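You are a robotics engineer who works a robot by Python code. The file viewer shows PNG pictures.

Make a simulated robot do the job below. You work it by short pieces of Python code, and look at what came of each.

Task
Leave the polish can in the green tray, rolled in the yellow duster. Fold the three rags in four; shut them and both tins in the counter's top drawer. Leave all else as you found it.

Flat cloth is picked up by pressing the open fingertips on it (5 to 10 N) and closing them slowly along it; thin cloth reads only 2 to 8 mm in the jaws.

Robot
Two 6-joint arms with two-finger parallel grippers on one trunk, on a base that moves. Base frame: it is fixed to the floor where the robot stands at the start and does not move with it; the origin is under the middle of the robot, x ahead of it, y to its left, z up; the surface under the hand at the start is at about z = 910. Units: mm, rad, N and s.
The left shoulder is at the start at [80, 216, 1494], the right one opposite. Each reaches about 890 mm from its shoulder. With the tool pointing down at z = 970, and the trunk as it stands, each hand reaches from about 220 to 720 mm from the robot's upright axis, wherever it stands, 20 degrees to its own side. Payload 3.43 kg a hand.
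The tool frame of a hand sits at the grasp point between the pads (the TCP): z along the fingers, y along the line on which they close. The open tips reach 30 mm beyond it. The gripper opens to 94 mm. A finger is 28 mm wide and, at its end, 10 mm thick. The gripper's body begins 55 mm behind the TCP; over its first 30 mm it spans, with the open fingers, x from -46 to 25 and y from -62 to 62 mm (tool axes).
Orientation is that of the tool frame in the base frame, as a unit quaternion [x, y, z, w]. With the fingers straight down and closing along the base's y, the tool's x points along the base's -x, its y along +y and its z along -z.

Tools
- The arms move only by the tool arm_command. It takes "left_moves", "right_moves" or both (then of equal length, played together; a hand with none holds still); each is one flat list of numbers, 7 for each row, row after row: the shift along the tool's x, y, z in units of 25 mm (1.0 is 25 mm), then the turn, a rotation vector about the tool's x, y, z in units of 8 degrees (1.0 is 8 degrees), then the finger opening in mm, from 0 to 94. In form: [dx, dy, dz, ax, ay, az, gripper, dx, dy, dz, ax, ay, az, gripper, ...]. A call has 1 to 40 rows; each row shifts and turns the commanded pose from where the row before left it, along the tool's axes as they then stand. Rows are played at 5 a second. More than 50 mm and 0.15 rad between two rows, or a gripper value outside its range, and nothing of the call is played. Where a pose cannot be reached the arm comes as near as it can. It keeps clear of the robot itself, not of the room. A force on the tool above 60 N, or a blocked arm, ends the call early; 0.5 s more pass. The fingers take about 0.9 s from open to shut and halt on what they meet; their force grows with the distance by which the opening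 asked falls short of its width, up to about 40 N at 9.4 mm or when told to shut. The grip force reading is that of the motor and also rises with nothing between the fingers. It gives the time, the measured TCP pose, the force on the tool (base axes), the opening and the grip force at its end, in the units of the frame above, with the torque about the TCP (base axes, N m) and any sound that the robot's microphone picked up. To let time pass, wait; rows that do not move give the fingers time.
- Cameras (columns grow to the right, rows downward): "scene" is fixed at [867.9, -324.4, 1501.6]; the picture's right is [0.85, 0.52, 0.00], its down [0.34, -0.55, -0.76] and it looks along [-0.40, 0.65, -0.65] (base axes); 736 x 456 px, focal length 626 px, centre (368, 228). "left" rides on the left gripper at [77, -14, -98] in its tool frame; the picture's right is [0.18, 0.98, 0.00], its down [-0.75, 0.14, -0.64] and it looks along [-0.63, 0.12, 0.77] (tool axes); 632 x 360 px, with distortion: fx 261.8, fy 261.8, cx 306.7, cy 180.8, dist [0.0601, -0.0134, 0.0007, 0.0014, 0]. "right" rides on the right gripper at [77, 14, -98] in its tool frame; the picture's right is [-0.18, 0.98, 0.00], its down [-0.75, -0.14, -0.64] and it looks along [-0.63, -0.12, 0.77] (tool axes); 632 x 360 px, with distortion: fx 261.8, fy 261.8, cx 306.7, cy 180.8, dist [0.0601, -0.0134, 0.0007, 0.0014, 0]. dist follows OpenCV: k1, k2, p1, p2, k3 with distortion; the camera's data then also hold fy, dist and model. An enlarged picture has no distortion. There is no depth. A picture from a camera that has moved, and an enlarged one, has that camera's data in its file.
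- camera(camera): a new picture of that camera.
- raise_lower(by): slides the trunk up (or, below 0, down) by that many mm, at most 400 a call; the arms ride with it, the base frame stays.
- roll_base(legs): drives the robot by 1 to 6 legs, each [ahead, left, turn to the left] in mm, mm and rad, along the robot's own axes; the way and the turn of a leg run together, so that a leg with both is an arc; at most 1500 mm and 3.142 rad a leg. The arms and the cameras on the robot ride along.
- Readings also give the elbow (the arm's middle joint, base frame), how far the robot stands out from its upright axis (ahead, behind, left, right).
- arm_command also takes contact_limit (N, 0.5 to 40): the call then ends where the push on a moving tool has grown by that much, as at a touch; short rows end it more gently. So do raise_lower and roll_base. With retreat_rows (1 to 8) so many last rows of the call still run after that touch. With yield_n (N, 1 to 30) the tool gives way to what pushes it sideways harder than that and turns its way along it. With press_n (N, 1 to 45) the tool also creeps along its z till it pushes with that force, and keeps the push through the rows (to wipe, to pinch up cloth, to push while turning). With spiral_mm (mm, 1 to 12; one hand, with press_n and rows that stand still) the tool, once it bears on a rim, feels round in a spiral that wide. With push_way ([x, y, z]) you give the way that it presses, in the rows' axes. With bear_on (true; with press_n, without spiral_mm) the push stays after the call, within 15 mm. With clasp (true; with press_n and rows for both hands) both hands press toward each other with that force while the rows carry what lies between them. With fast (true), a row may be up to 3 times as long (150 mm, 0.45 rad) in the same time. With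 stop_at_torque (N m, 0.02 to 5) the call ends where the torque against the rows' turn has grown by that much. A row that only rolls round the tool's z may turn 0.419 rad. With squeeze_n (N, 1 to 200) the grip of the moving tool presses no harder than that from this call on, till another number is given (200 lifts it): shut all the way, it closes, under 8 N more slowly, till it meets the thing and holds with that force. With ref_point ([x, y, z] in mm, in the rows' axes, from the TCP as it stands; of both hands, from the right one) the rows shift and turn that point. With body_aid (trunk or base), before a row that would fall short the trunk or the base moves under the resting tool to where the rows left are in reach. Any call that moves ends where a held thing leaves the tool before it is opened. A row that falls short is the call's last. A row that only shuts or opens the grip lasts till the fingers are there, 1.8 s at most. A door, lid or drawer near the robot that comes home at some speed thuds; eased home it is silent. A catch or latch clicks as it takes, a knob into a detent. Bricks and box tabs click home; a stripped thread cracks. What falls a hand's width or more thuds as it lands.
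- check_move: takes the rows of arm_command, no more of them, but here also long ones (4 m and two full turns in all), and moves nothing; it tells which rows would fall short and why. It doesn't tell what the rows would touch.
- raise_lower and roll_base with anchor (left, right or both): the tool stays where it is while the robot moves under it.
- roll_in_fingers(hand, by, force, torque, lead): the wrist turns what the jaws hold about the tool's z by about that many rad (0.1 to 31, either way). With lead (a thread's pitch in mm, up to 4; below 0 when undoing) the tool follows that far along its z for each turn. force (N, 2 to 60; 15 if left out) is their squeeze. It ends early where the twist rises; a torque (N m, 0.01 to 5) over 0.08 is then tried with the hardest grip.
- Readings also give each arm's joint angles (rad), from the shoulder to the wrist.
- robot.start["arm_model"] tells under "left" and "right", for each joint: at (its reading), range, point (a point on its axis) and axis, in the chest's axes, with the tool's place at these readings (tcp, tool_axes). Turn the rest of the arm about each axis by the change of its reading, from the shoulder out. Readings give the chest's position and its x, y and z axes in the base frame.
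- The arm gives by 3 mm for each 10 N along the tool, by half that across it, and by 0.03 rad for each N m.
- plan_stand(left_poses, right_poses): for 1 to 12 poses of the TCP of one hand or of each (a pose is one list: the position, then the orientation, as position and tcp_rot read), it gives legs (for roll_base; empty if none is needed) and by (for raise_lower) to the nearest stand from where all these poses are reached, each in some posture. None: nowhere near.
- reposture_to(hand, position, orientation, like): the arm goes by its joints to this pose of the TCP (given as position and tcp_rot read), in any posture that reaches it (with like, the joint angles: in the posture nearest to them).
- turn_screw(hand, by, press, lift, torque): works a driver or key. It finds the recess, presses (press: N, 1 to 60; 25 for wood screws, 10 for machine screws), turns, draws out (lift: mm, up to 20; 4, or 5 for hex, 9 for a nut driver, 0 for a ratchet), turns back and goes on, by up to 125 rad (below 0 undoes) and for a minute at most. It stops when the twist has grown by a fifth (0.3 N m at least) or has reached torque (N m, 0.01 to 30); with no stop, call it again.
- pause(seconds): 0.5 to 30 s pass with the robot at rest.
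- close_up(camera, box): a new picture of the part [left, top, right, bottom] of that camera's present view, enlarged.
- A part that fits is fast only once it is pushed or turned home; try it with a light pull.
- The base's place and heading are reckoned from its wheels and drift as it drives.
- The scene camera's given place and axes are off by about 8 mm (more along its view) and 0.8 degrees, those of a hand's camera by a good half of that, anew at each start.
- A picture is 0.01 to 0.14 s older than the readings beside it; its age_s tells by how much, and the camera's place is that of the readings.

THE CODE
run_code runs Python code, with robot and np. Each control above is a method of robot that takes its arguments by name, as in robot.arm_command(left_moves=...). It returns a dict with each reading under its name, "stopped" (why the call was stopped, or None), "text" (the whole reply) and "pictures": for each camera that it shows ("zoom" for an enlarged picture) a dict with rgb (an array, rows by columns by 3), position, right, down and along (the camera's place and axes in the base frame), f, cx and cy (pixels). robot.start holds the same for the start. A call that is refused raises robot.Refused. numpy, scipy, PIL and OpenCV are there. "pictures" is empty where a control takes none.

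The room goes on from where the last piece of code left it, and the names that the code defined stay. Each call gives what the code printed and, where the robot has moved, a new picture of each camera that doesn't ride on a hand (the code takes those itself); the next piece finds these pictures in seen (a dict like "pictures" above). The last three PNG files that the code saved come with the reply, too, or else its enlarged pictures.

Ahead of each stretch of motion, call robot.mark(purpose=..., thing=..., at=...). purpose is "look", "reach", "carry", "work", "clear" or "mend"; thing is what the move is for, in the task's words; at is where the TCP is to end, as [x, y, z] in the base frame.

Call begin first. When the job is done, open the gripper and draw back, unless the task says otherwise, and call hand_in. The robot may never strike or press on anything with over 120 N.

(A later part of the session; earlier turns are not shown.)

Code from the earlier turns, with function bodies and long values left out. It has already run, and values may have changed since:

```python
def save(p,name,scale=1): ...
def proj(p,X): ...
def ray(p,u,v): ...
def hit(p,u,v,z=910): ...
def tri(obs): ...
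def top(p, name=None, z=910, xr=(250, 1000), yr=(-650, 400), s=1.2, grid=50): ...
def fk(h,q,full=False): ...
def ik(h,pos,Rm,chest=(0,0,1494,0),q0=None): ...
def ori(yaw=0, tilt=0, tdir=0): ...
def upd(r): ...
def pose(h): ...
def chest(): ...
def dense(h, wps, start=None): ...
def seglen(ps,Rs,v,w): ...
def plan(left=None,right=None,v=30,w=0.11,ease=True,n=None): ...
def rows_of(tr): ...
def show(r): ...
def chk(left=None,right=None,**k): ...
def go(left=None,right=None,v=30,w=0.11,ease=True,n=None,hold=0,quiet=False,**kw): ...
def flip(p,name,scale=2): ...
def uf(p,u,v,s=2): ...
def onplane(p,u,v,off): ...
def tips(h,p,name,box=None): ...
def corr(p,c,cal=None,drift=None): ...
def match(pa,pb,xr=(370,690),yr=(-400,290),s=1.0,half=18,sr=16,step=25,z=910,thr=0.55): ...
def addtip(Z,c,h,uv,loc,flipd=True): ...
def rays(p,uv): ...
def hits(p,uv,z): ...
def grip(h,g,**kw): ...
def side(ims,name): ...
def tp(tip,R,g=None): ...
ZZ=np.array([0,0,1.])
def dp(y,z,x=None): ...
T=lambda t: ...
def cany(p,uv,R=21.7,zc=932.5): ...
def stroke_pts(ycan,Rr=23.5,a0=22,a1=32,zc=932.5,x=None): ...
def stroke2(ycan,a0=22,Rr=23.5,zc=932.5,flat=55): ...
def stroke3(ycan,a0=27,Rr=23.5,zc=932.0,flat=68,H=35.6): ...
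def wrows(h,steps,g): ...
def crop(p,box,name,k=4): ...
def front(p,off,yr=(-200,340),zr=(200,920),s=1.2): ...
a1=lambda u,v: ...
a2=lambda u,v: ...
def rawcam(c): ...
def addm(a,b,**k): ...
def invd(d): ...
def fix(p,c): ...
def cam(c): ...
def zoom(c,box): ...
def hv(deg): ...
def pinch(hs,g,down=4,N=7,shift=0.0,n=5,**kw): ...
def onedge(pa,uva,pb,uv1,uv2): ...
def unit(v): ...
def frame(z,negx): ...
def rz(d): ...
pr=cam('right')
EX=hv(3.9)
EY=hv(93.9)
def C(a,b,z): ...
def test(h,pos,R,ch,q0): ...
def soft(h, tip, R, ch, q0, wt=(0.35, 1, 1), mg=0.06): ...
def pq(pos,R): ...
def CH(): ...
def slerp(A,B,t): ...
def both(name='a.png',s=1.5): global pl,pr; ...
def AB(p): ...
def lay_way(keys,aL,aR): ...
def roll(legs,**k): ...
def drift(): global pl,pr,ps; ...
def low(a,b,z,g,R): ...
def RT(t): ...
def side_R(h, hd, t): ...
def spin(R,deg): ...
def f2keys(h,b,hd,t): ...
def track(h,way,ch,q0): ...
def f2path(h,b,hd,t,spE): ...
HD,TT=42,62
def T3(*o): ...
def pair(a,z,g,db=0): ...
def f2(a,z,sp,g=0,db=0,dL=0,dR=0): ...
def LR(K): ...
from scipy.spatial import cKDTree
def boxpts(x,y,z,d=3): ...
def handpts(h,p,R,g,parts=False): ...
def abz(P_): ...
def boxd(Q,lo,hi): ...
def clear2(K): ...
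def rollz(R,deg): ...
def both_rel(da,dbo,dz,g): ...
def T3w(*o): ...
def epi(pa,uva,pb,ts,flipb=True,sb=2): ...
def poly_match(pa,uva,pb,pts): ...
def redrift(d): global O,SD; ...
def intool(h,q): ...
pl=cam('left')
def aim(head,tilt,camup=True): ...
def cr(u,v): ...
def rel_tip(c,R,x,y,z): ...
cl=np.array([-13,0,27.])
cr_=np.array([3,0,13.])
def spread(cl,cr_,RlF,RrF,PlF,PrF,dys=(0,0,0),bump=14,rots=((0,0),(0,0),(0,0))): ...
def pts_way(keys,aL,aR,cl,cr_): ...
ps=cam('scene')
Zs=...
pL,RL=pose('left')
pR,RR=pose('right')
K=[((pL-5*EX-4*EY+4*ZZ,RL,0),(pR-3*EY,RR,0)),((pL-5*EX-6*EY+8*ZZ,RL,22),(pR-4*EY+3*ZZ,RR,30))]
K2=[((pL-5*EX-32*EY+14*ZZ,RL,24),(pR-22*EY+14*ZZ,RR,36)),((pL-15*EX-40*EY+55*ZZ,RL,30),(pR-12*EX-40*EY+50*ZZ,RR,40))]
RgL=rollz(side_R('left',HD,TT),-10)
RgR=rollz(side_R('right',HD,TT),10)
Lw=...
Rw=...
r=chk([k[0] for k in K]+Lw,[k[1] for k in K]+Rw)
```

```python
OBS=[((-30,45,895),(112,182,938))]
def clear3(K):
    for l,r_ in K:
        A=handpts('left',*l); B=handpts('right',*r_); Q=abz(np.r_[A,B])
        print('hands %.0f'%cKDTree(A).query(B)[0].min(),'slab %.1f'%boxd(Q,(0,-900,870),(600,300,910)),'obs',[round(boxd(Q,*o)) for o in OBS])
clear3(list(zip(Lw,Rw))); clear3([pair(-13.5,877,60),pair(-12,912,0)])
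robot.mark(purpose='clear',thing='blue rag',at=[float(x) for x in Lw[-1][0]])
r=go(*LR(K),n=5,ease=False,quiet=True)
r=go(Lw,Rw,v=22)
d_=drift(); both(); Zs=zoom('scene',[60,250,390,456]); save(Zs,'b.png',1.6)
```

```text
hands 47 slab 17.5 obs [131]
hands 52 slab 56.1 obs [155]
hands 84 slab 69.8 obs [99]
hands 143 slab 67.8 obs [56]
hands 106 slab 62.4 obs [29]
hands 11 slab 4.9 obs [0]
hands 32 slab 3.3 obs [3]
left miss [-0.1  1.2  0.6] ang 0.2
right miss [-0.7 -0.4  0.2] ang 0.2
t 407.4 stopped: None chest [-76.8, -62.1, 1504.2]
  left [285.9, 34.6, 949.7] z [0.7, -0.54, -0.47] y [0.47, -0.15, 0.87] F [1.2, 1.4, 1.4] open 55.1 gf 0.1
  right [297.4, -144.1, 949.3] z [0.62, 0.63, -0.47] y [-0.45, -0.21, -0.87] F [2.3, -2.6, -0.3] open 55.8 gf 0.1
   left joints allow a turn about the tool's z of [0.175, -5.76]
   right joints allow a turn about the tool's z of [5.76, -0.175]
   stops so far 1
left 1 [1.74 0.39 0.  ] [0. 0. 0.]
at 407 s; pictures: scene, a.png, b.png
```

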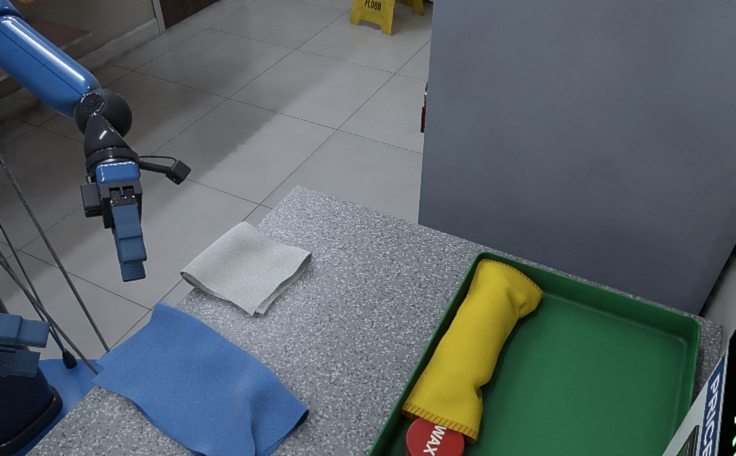

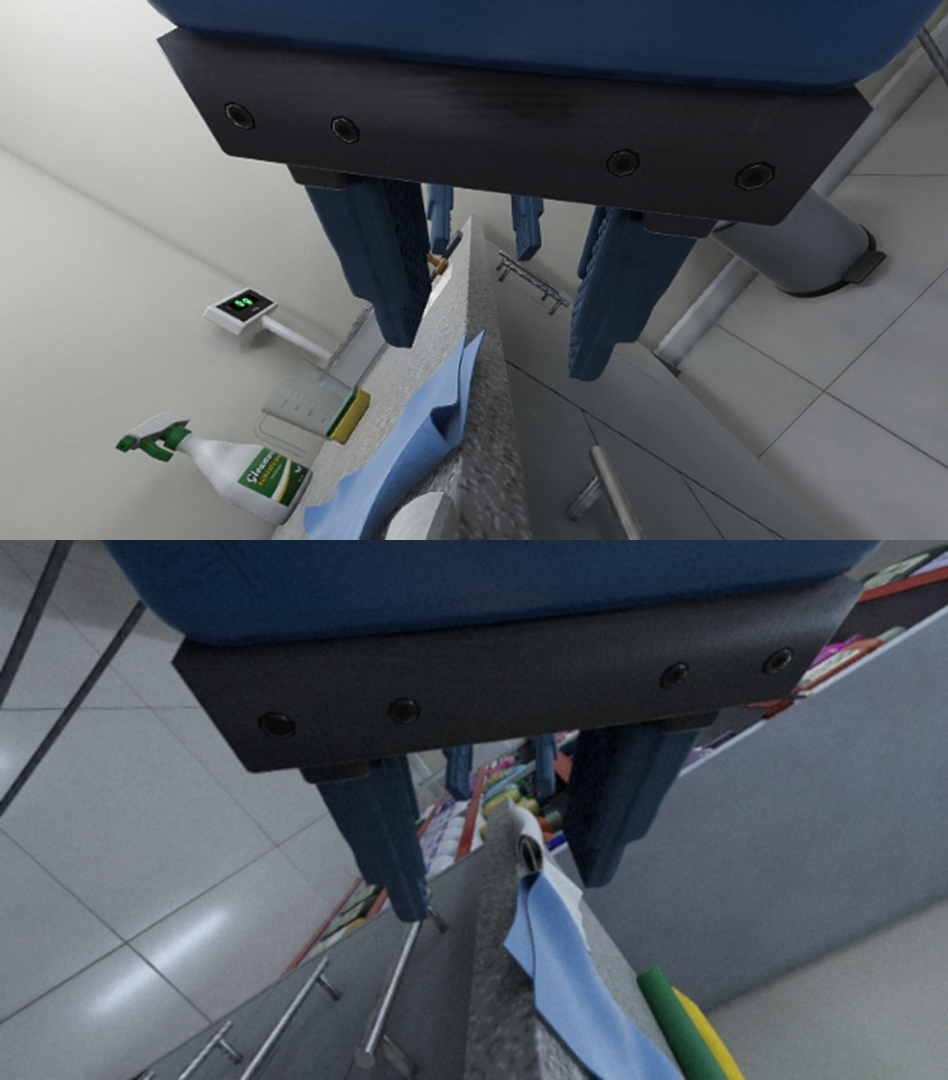

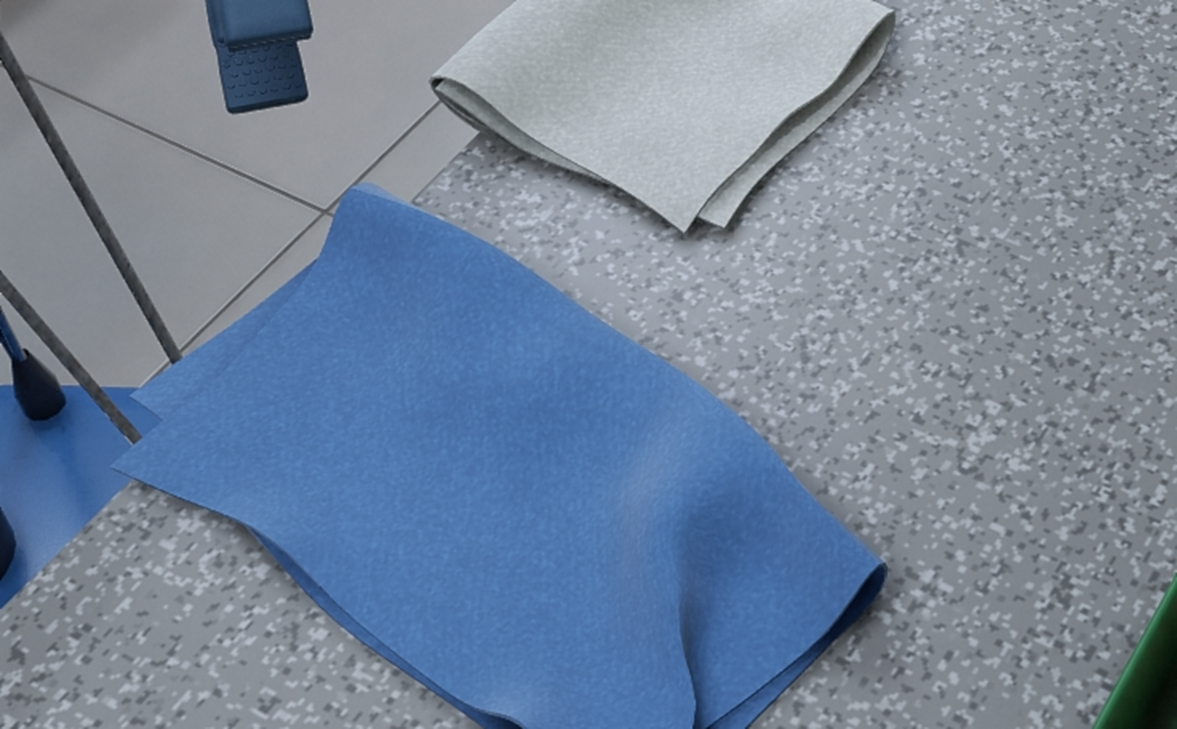

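```python
Zl=zoom('left',[260,10,440,160]); flip(Zl,'a.png'); Zr=zoom('right',[160,0,340,180]); flip(Zr,'b.png')
s=1.6
for nm,uv,z in [('bot near',(131,398),908),('top near',(111,468),913),('crease near',(360,185),922),('crease mid',(650,355),916),('crease far',(886,568),916),('open edge mid',(400,668),912),('bot edge',(160,420),911)]: print(nm,AB(hit(Zs,uv[0]/s,uv[1]/s,z)))
```

```text
bot near [-22.7 -94.5 908. ]
top near [  -3.8 -119.5  913. ]
crease near [ -9.    4.4 922. ]
crease mid [122.5  -5.4 916. ]
crease far [233.9 -37.7 916. ]
open edge mid [ 123.6 -130.6  912. ]
bot edge [ -5.3 -97.8 911. ]
at 407 s; pictures: a.png, b.png
```

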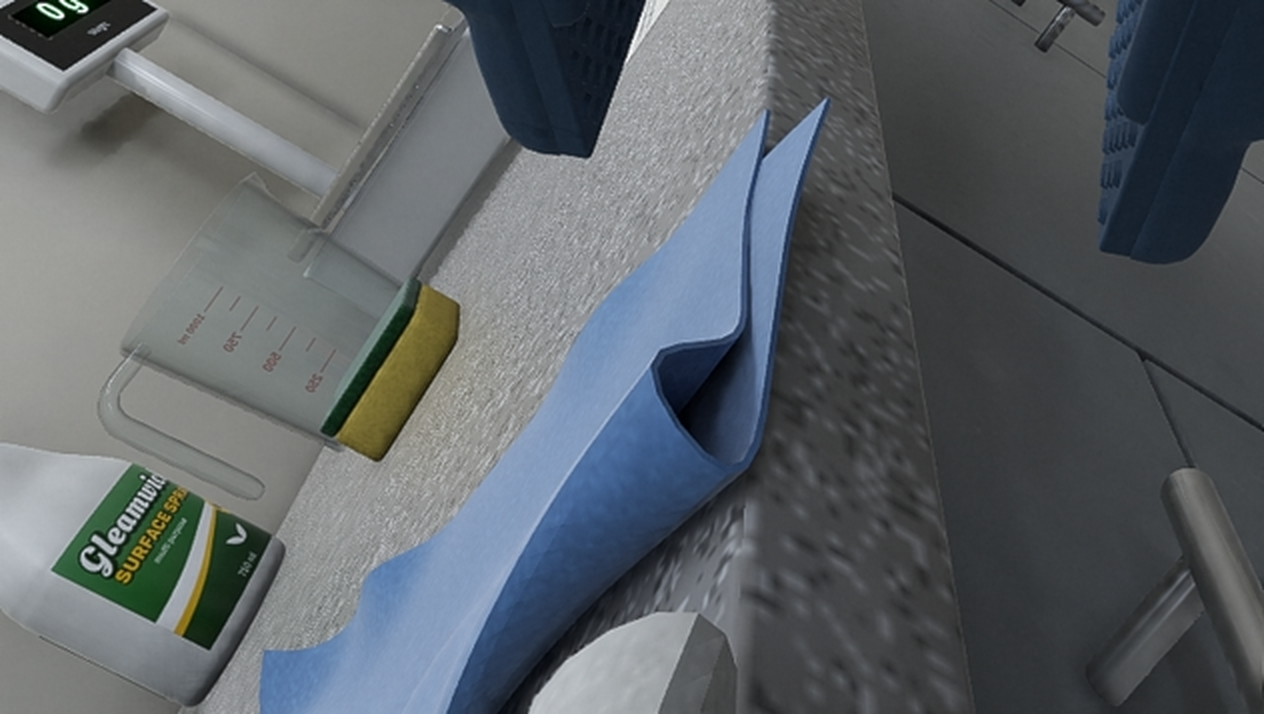

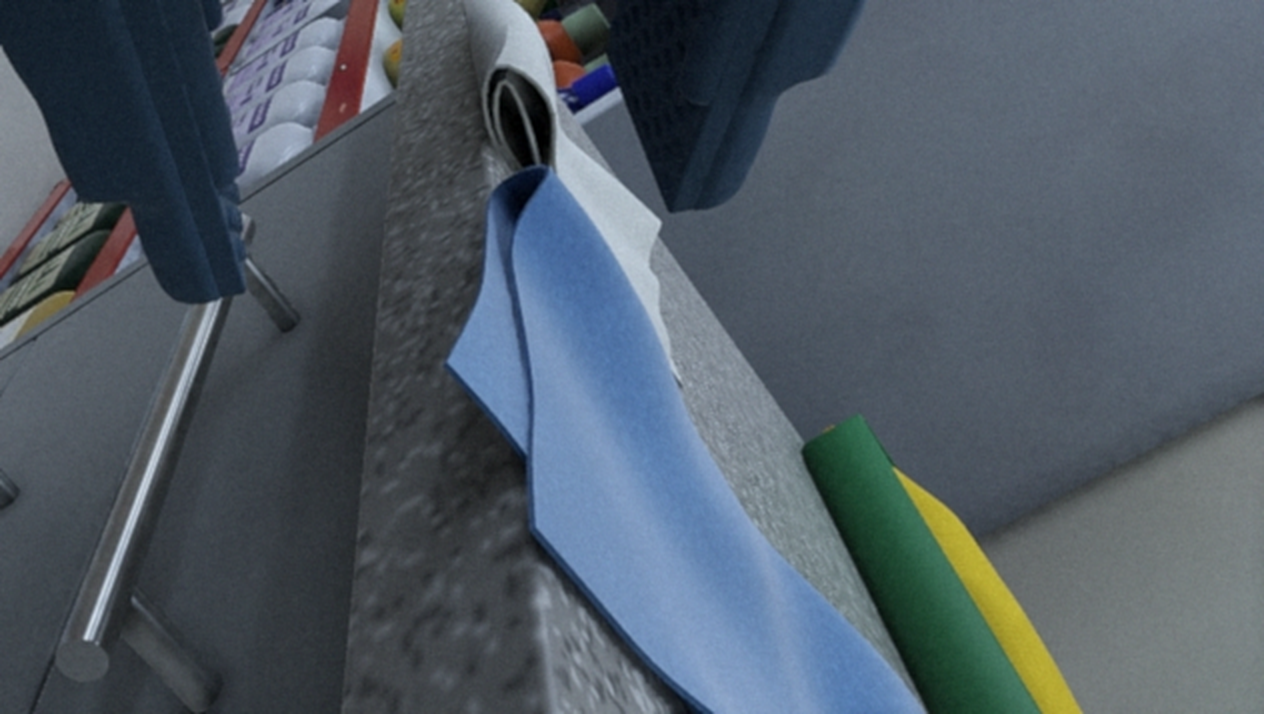

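```python
def repose(p,h,pos,z,y):
    p0,R0_=pose(h); z=unit(z); y=np.array(y,float); y=unit(y-z*(y@z)); R=np.array([np.cross(y,z),y,z]).T; M=R@R0_.T
    q=dict(p); q['position']=np.array(pos)+M@(np.array(p['position'])-p0)
    for k in ('right','down','along'): q[k]=M@np.array(p[k])
    return q
q=repose(pl,'left',(577.3,-98.5,951.6),(0.38,0.17,-0.91),(-0.91,0.23,-0.34))
for uv in [(522,415),(300,378),(100,345),(0,322)]: print(uv,AB(hit(*uf(q,*uv,1.5),911.5)))
Zl2=zoom('left',[370,0,470,80]); flip(Zl2,'a.png')
Zs2=zoom('scene',[200,380,330,456]); save(Zs2,'b.png',1.5)
```

```text
(522, 415) [ 224.  -134.9  911.5]
(300, 378) [ 150.  -130.2  911.5]
(100, 345) [ 102.2 -126.5  911.5]
(0, 322) [  81.8 -123.2  911.5]
at 407 s; pictures: a.png, b.png
```

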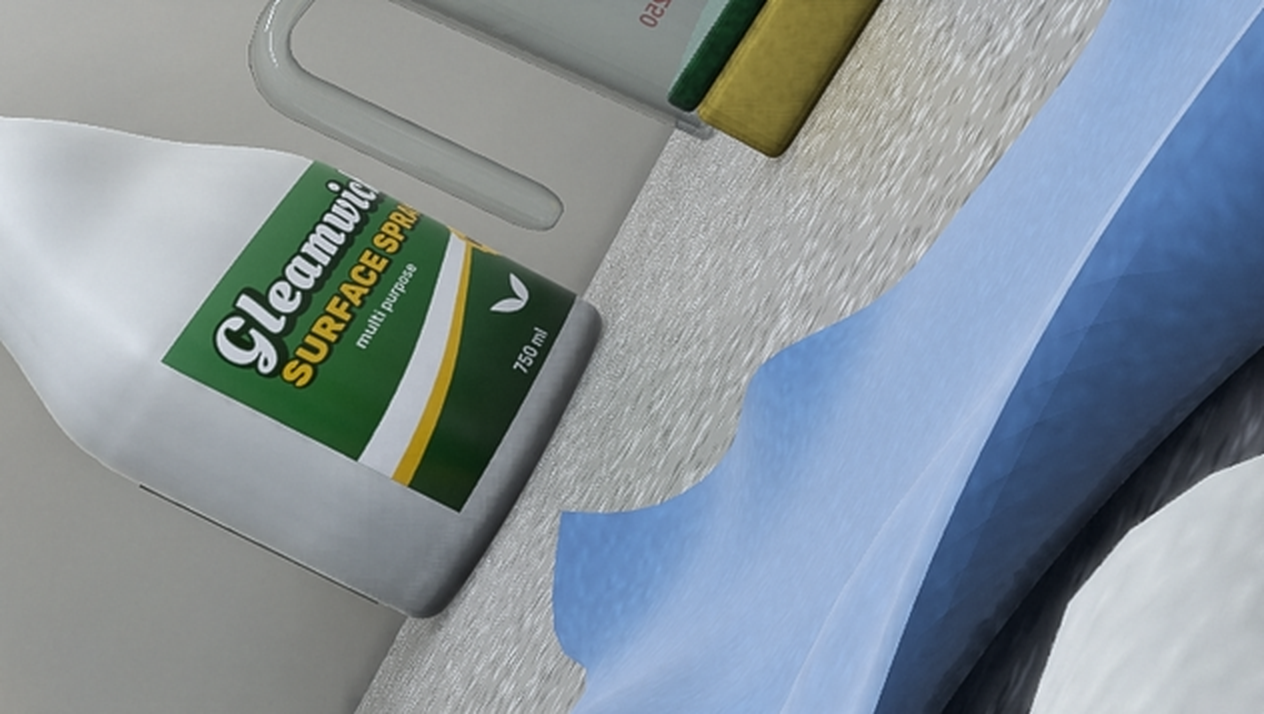

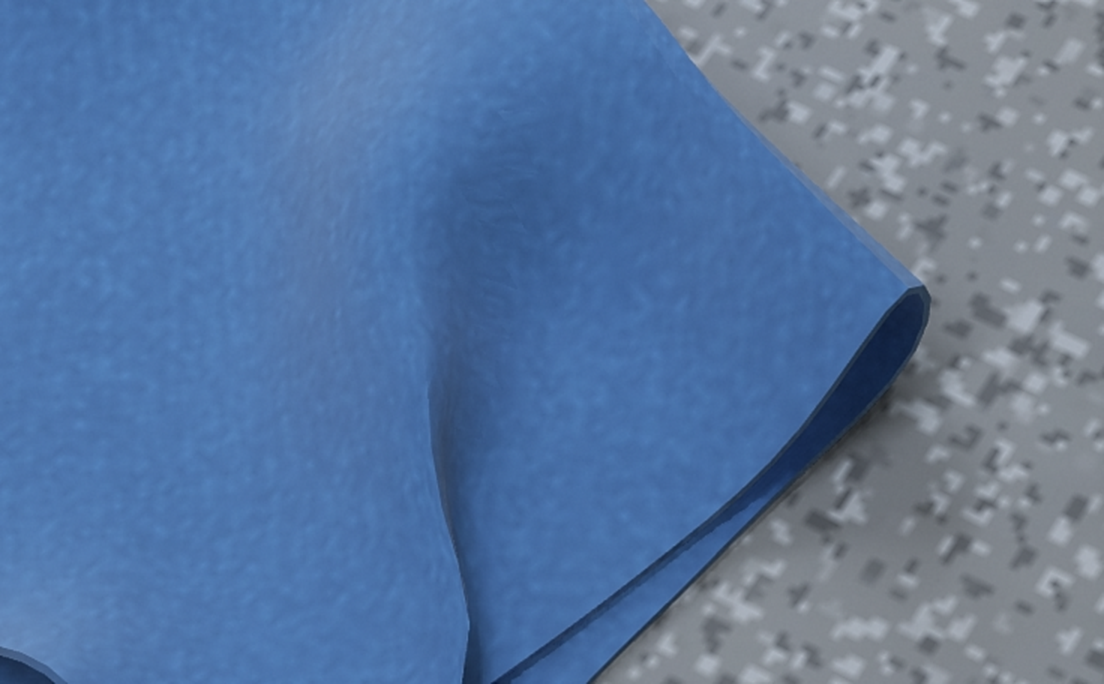

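```python
Zl_far=Zl2; c_far0=uf(Zl2,562,513)
Rf=ori(0,22,-5)
W=[tp(C(-30,15,1000),ori(-70,42,-35),44),tp(C(80,-50,1020),ori(-30,26,-15),36),tp(C(185,-116,975),Rf,30)]
r=chk(W)
if 'every row' in r['text']:
    robot.mark(purpose='mend',thing='blue rag, first fold',at=[float(x) for x in W[-1][0]])
    r=go(W,v=25)
    pl=cam('left'); flip(pl,'a.png'); Zl=zoom('left',[220,10,400,150]); flip(Zl,'b.png')
```

```text
21 rows: every row is in reach
left miss [-0.1 -1.2 -0.2] ang 0.5
t 412.3 stopped: None chest [-76.8, -62.0, 1504.2]
  left [551.3, -102.1, 1002.6] z [0.37, -0.04, -0.93] y [0.01, 1.0, -0.03] F [0.2, 0.2, 0.8] open 29.1 gf 0.0
  right [297.3, -144.0, 949.1] z [0.62, 0.63, -0.47] y [-0.45, -0.21, -0.87] F [2.6, -2.5, -0.2] open 55.8 gf 0.0
   left joints allow a turn about the tool's z of [3.491, -2.443]
   stops so far 1
at 412 s; pictures: scene, a.png, b.png
```

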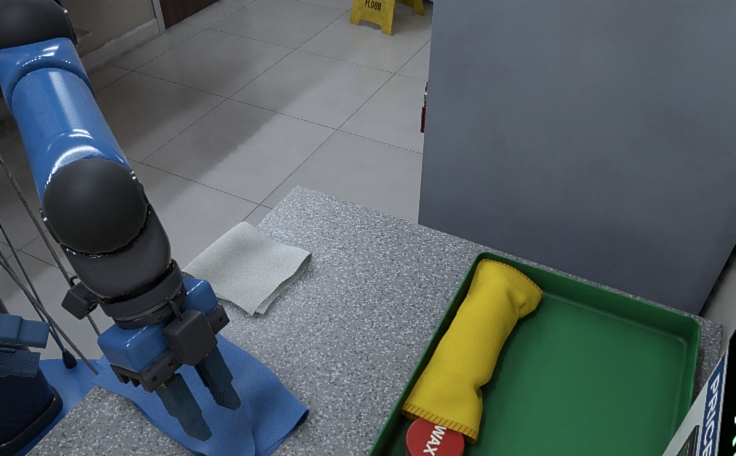

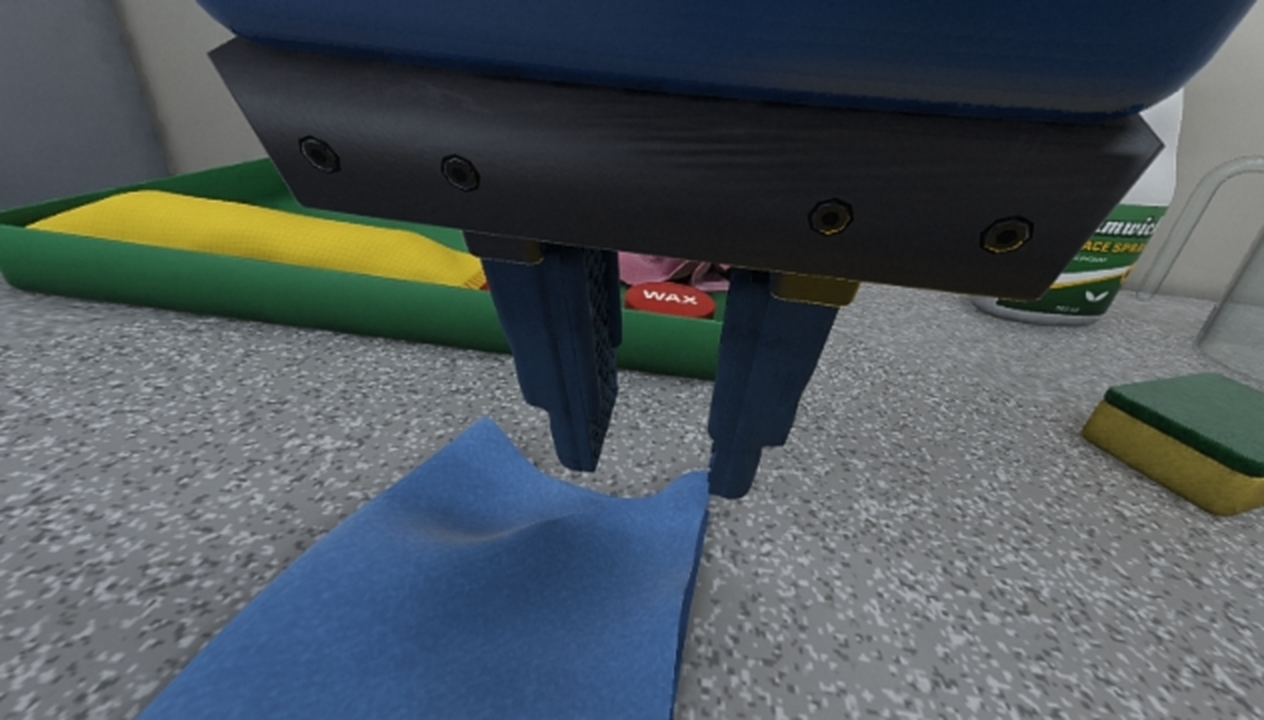

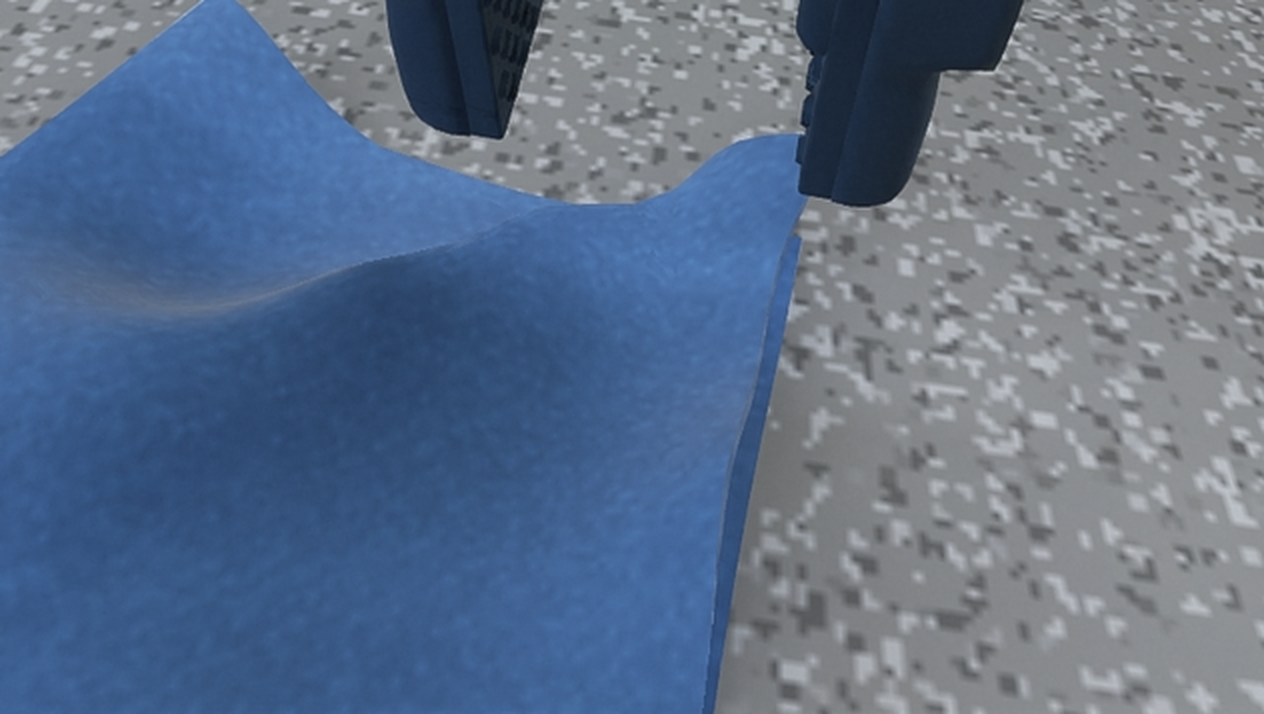

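```python
print('far top corner',T3(c_far0,uf(Zl,815,137)))
Rs=side_R('right',6,48); nS=-Rs[:,1]; print(nS@EX,nS@EY,nS[2])
def upp(a,b,z,g,R): return tp(C(a,b,z)-R[:,1]*np.sign(R[2,1])*(g/2+1),R,g)
W=[tp(C(-40,-120,945),slerp(RgR,Rs,0.6),40),upp(8,-119,932,30,Rs),upp(17,-119,919,30,Rs)]
r=chk(right=W+[upp(-3,-119,913,0,Rs),tp(C(0,-75,965),Rs,0)])
pL,RL=pose('left'); clear3([((pL,RL,30),w) for w in W+[upp(17,-119,913,30,Rs)]])
if 'every row' in r['text']:
    robot.mark(purpose='mend',thing='blue rag, upper near corner',at=[float(x) for x in W[-1][0]])
    r=go(right=W,v=15)
    Zr=zoom('right',[200,20,400,190]); flip(Zr,'a.png'); Zs=zoom('scene',[40,300,200,430]); save(Zs,'b.png',1.5)
```

```text
far top corner ([220.9, -141.1, 933.9], [0.8, 0.8])
0.6654650388849336 0.0699431940080445 0.7431448254773941
11 rows: every row is in reach
hands 93 slab 50.8 obs [142]
hands 68 slab 11.2 obs [139]
hands 66 slab 2.2 obs [133]
hands 69 slab 2.2 obs [132]
right miss [ 0.1  0.1 -0.6] ang 0.3
t 414.5 stopped: None chest [-76.7, -62.3, 1504.2]
  left [551.3, -102.3, 1002.6] z [0.37, -0.04, -0.93] y [0.01, 1.0, -0.03] F [0.0, 0.2, 0.9] open 29.1 gf 0.1
  right [362.7, -121.9, 926.6] z [0.73, 0.13, -0.67] y [-0.66, -0.12, -0.74] F [-0.7, -0.1, -0.2] open 30.1 gf 0.1
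   right joints allow a turn about the tool's z of [3.84, -2.094]
   stops so far 1
at 414 s; pictures: scene, a.png, b.png
```

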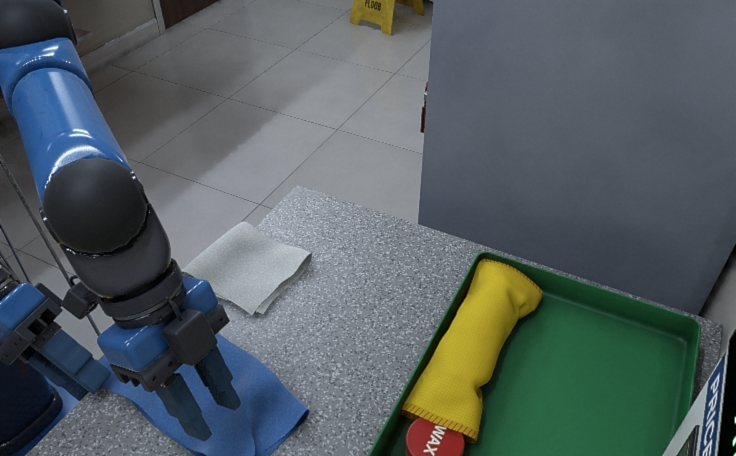

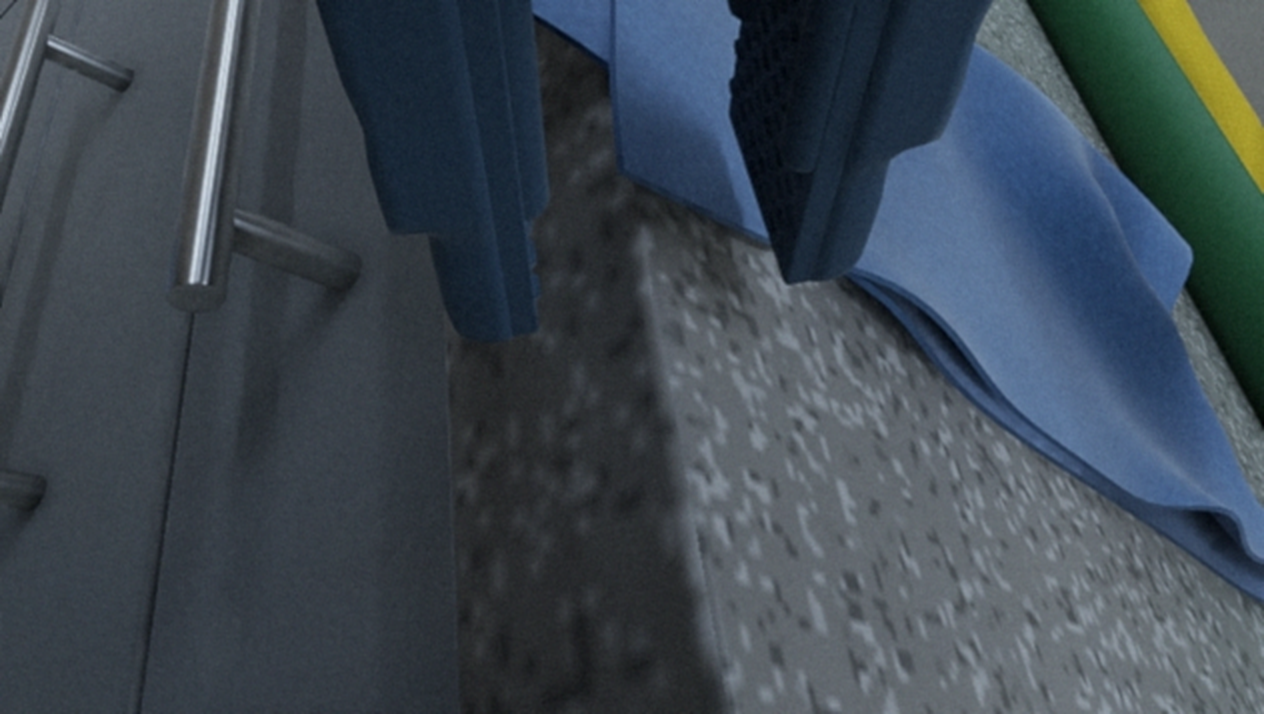

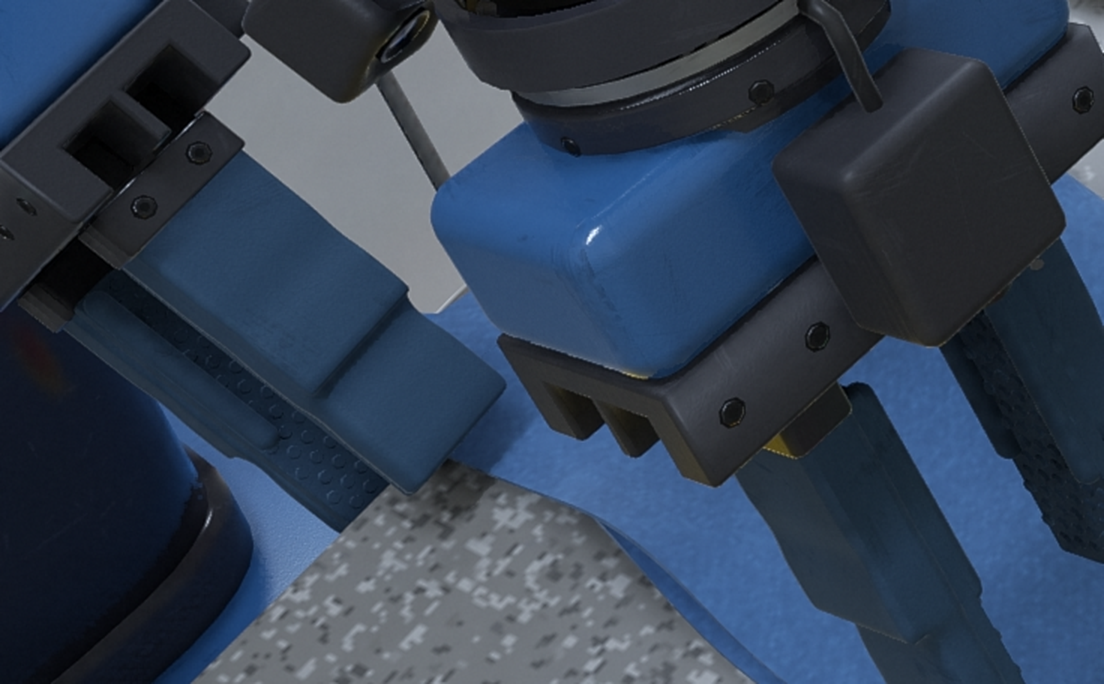

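```python
r=go(right=[upp(17,-118,912.8,30,Rs)],n=3,ease=False,hold=1)
r=go(right=[upp(8,-118,912.8,17,Rs),upp(1,-118,912.8,6,Rs),upp(-3,-118,913,0,Rs)],n=7,ease=False,hold=2)
Zr=zoom('right',[200,20,400,190]); flip(Zr,'a.png')
```

```text
right miss [ 0.4 -0.5  0.1] ang 0.3
t 415.4 stopped: None chest [-76.5, -62.2, 1504.2]
  left [551.4, -102.2, 1002.5] z [0.37, -0.04, -0.93] y [0.01, 1.0, -0.03] F [0.1, 0.3, 1.0] open 29.1 gf 0.1
  right [363.0, -121.5, 921.1] z [0.73, 0.13, -0.67] y [-0.66, -0.12, -0.74] F [1.6, -1.8, -0.5] open 30.1 gf 0.1
   right joints allow a turn about the tool's z of [3.84, -2.094]
   stops so far 1
right miss [-0.2  0.5  0.4] ang 0.6
t 417.5 stopped: None chest [-76.6, -62.2, 1504.2]
  left [551.4, -102.2, 1002.6] z [0.37, -0.04, -0.93] y [0.01, 1.0, -0.03] F [0.1, 0.2, 0.9] open 29.1 gf 0.1
  right [352.3, -120.1, 932.7] z [0.73, 0.12, -0.67] y [-0.66, -0.11, -0.74] F [0.6, -2.6, -0.4] open 1.7 gf 40.2
   left_mean force [0.06, 0.25, 0.92]
   right_mean force [1.05, -2.52, -0.61]
   right joints allow a turn about the tool's z of [3.84, -2.094]
   stops so far 1
at 418 s; pictures: scene, a.png
```

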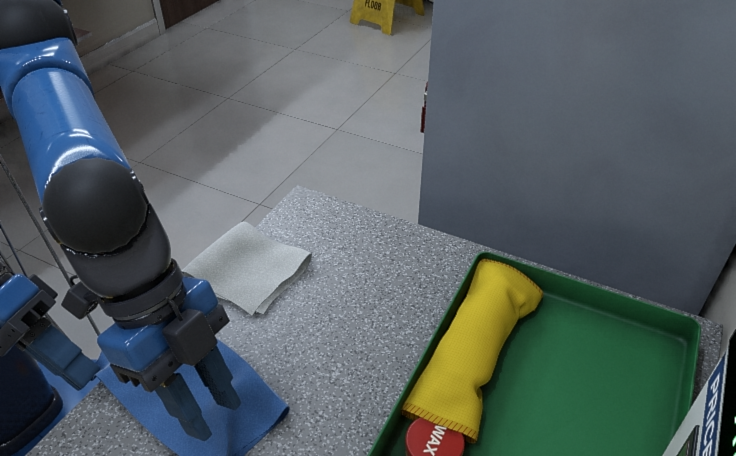

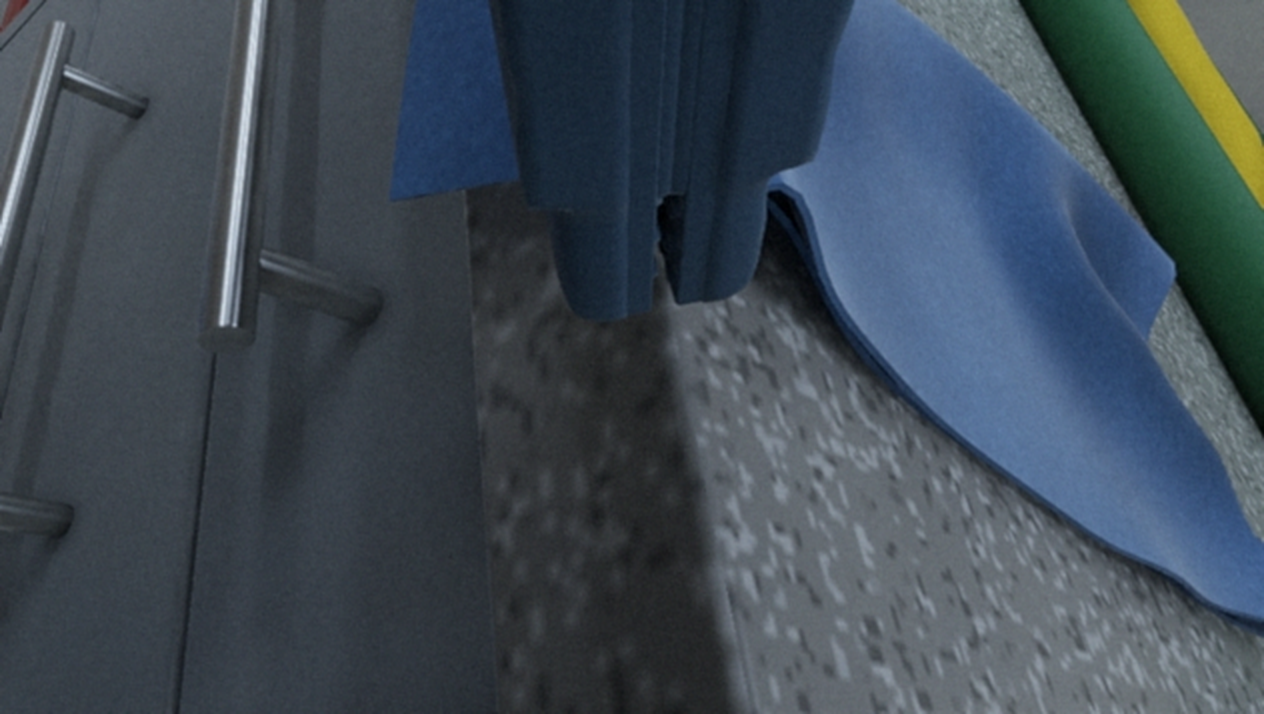

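```python
both(); Zs=zoom('scene',[40,290,320,456]); save(Zs,'b.png',1.5)
```

```text
at 418 s; pictures: a.png, b.png
```

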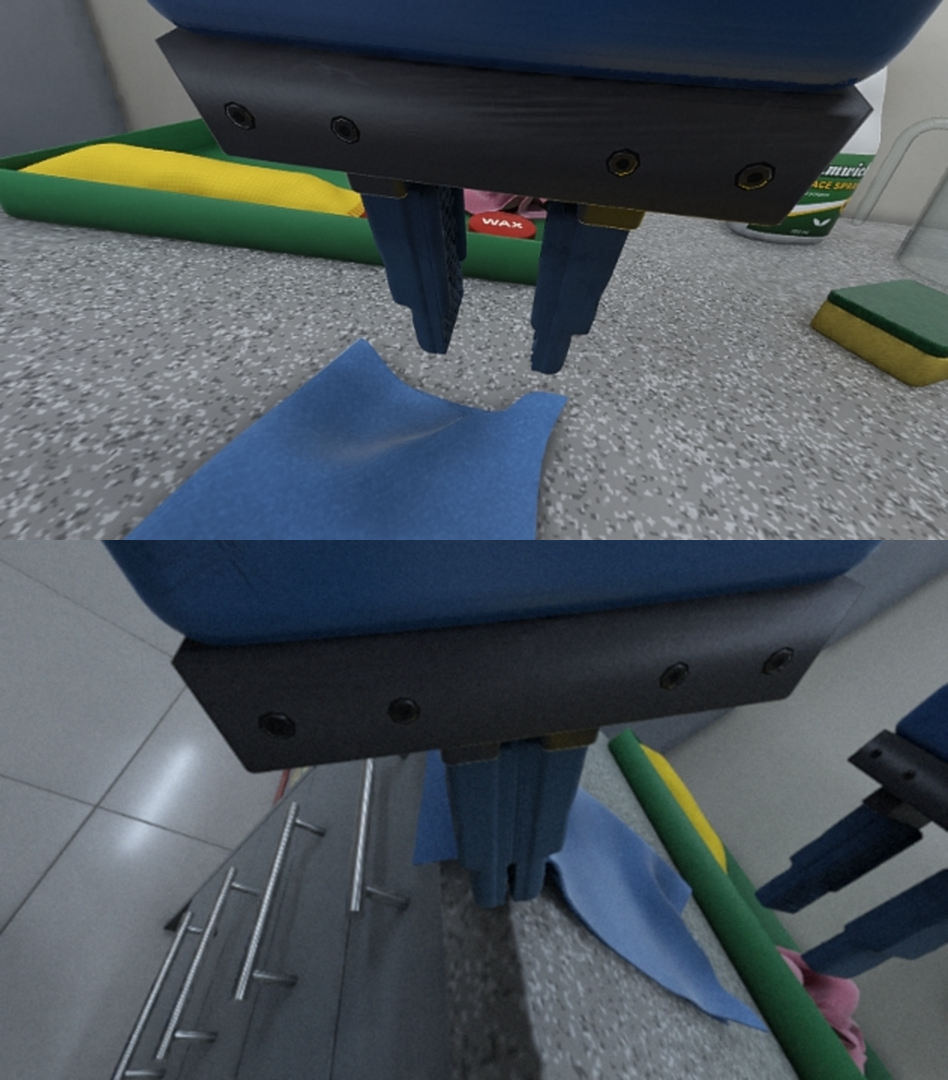

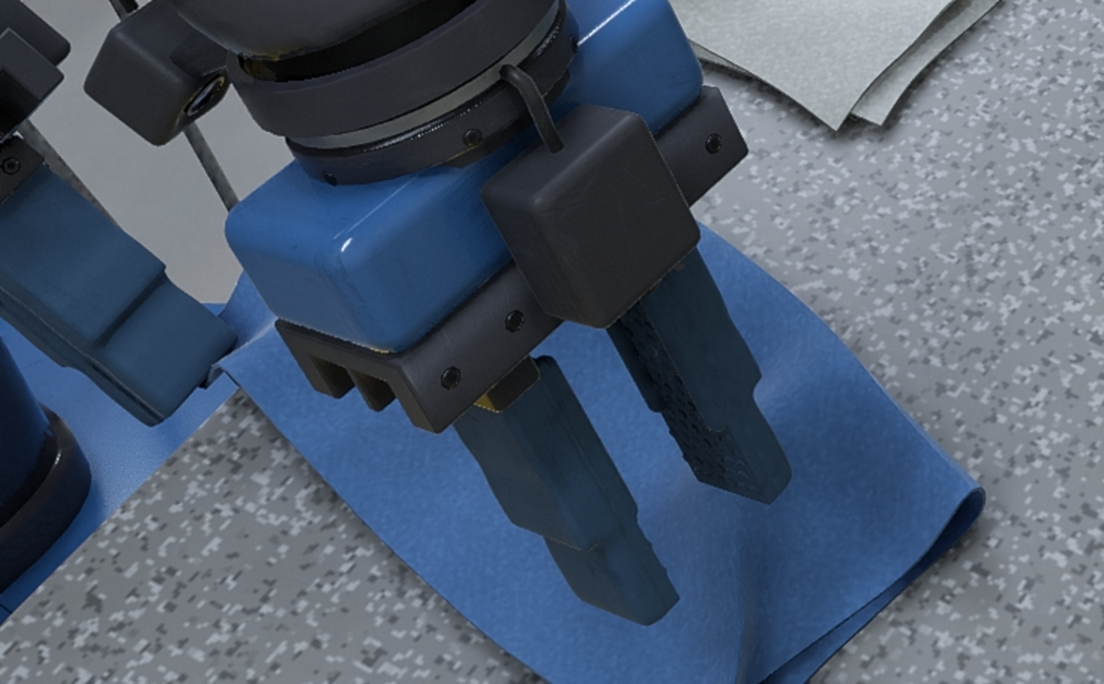

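```python
print('crease far',T3((Zs,980/1.5,490/1.5),uf(pl,363,340,1.5)))
print('top far corner',T3(uf(pr,768,1030-540,1.5),uf(pl,566,396,1.5)))
for nm,uv,z in [('crease',(790,290),916),('crease',(700,222),916),('open',(240,390),912),('open',(380,540),912),('open',(520,665),912)]: print(nm,AB(hit(Zs,uv[0]/1.5,uv[1]/1.5,z)))
d=ray(Zr,*uf(Zr,391,199)[1:]); o=Zr['position']; print([AB(o+d*((z-o[2])/d[2])).tolist() for z in (900,890,880,870)])
print(AB(pose('right')[0]+30*pose('right')[1][:,2]))
```

```text
crease far ([218.4, -52.2, 930.6], [0.6, 0.6])
top far corner ([199.4, -154.9, 931.5], [0.3, 0.3])
crease [125.6 -13.3 916. ]
crease [ 86.3  -5.3 916. ]
open [   5.4 -112.8  912. ]
open [  75.1 -130.7  912. ]
open [ 133.2 -141.5  912. ]
[[-37.0, -122.4, 900.0], [-28.9, -113.0, 890.0], [-20.9, -103.5, 880.0], [-12.8, -94.1, 870.0]]
[  -3.9 -117.7  912.5]
at 418 s; pictures: none, as the robot has not moved
```

```python
Rp=ori(-8,22,-8)
W=[tp(C(140,-80,945),Rp,62),tp(C(130,-75,926),Rp,62)]
r=chk(W+[tp(C(135,-52,918),rz(12)@Rp,62)],[(pose('right')[0]+0.1,Rs,0),(pose('right')[0]+0.2,Rs,0),tp(C(5,-121,930),Rs,0)])
if 'every row' in r['text']:
    robot.mark(purpose='mend',thing='blue rag, square the strip',at=[float(x) for x in W[-1][0]])
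    r=go(W,v=15,quiet=True)
    RL=pose('left')[1]
    r=upd(robot.arm_command(left_moves=wrows('left',[(0,0,-4),(0,0,0),(0,0,0),(0,0,0)],62.),press_n=4,push_way=[float(x) for x in RL.T@np.array([0,0,-1.])])); show(r)
    print(AB(pose('left')[0]+30*pose('left')[1][:,2]))
```

```text
7 rows: every row is in reach
t 420.8 stopped: None chest [-76.7, -62.2, 1504.2]
  left [493.9, -63.4, 945.6] z [0.38, -0.05, -0.93] y [0.13, 0.99, -0.0] F [-0.4, 0.6, 3.0] open 61.9 gf 0.1
  right [352.3, -120.1, 932.7] z [0.73, 0.12, -0.67] y [-0.66, -0.11, -0.74] F [0.6, -2.5, -0.4] open 1.7 gf 39.5
   left_mean force [0.26, 0.65, 1.25]
   right_mean force [0.59, -2.59, -0.48]
   left joints allow a turn about the tool's z of [3.316, -2.618]
   stops so far 1
[130.3 -75.3 917.8]
at 421 s; pictures: scene
```

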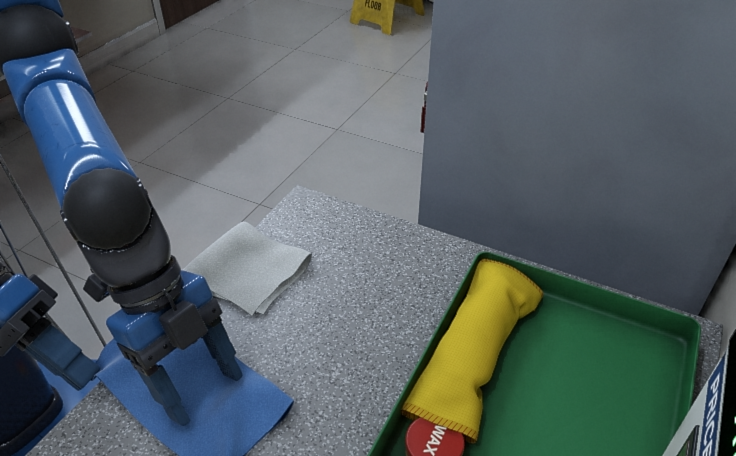

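```python
pL,RL=pose('left'); tipL=pL+30*RL[:,2]
piv=C(20,-60,tipL[2])
def rig(p,deg,sh): return piv+rz(deg)@(p-piv)+sh
Lw=[tp(rig(tipL,12*t,4*t*EX),rz(12*t)@RL,62) for t in (0.5,1)]
Rw=[tp(C(-2,-119,924),Rs,0),tp(C(3,-121,929),Rs,0)]
r=go(Lw,Rw,n=8)
both(); Zs=zoom('scene',[40,290,320,456]); save(Zs,'b.png',1.5)
```

```text
left miss [ 0.  -0.6  0.2] ang 0.5
right miss [-0.4 -0.3  0. ] ang 0.4
t 422.8 stopped: None chest [-76.6, -62.2, 1504.2]
  left [497.0, -42.8, 945.8] z [0.38, 0.02, -0.93] y [-0.07, 1.0, -0.0] F [0.4, -1.4, 1.6] open 61.9 gf 0.0
  right [359.0, -123.4, 949.1] z [0.74, 0.13, -0.66] y [-0.65, -0.12, -0.75] F [0.2, -2.4, -1.2] open 1.7 gf 39.9
   left joints allow a turn about the tool's z of [3.491, -2.443]
   right joints allow a turn about the tool's z of [4.014, -1.92]
   stops so far 1
at 423 s; pictures: scene, a.png, b.png
```

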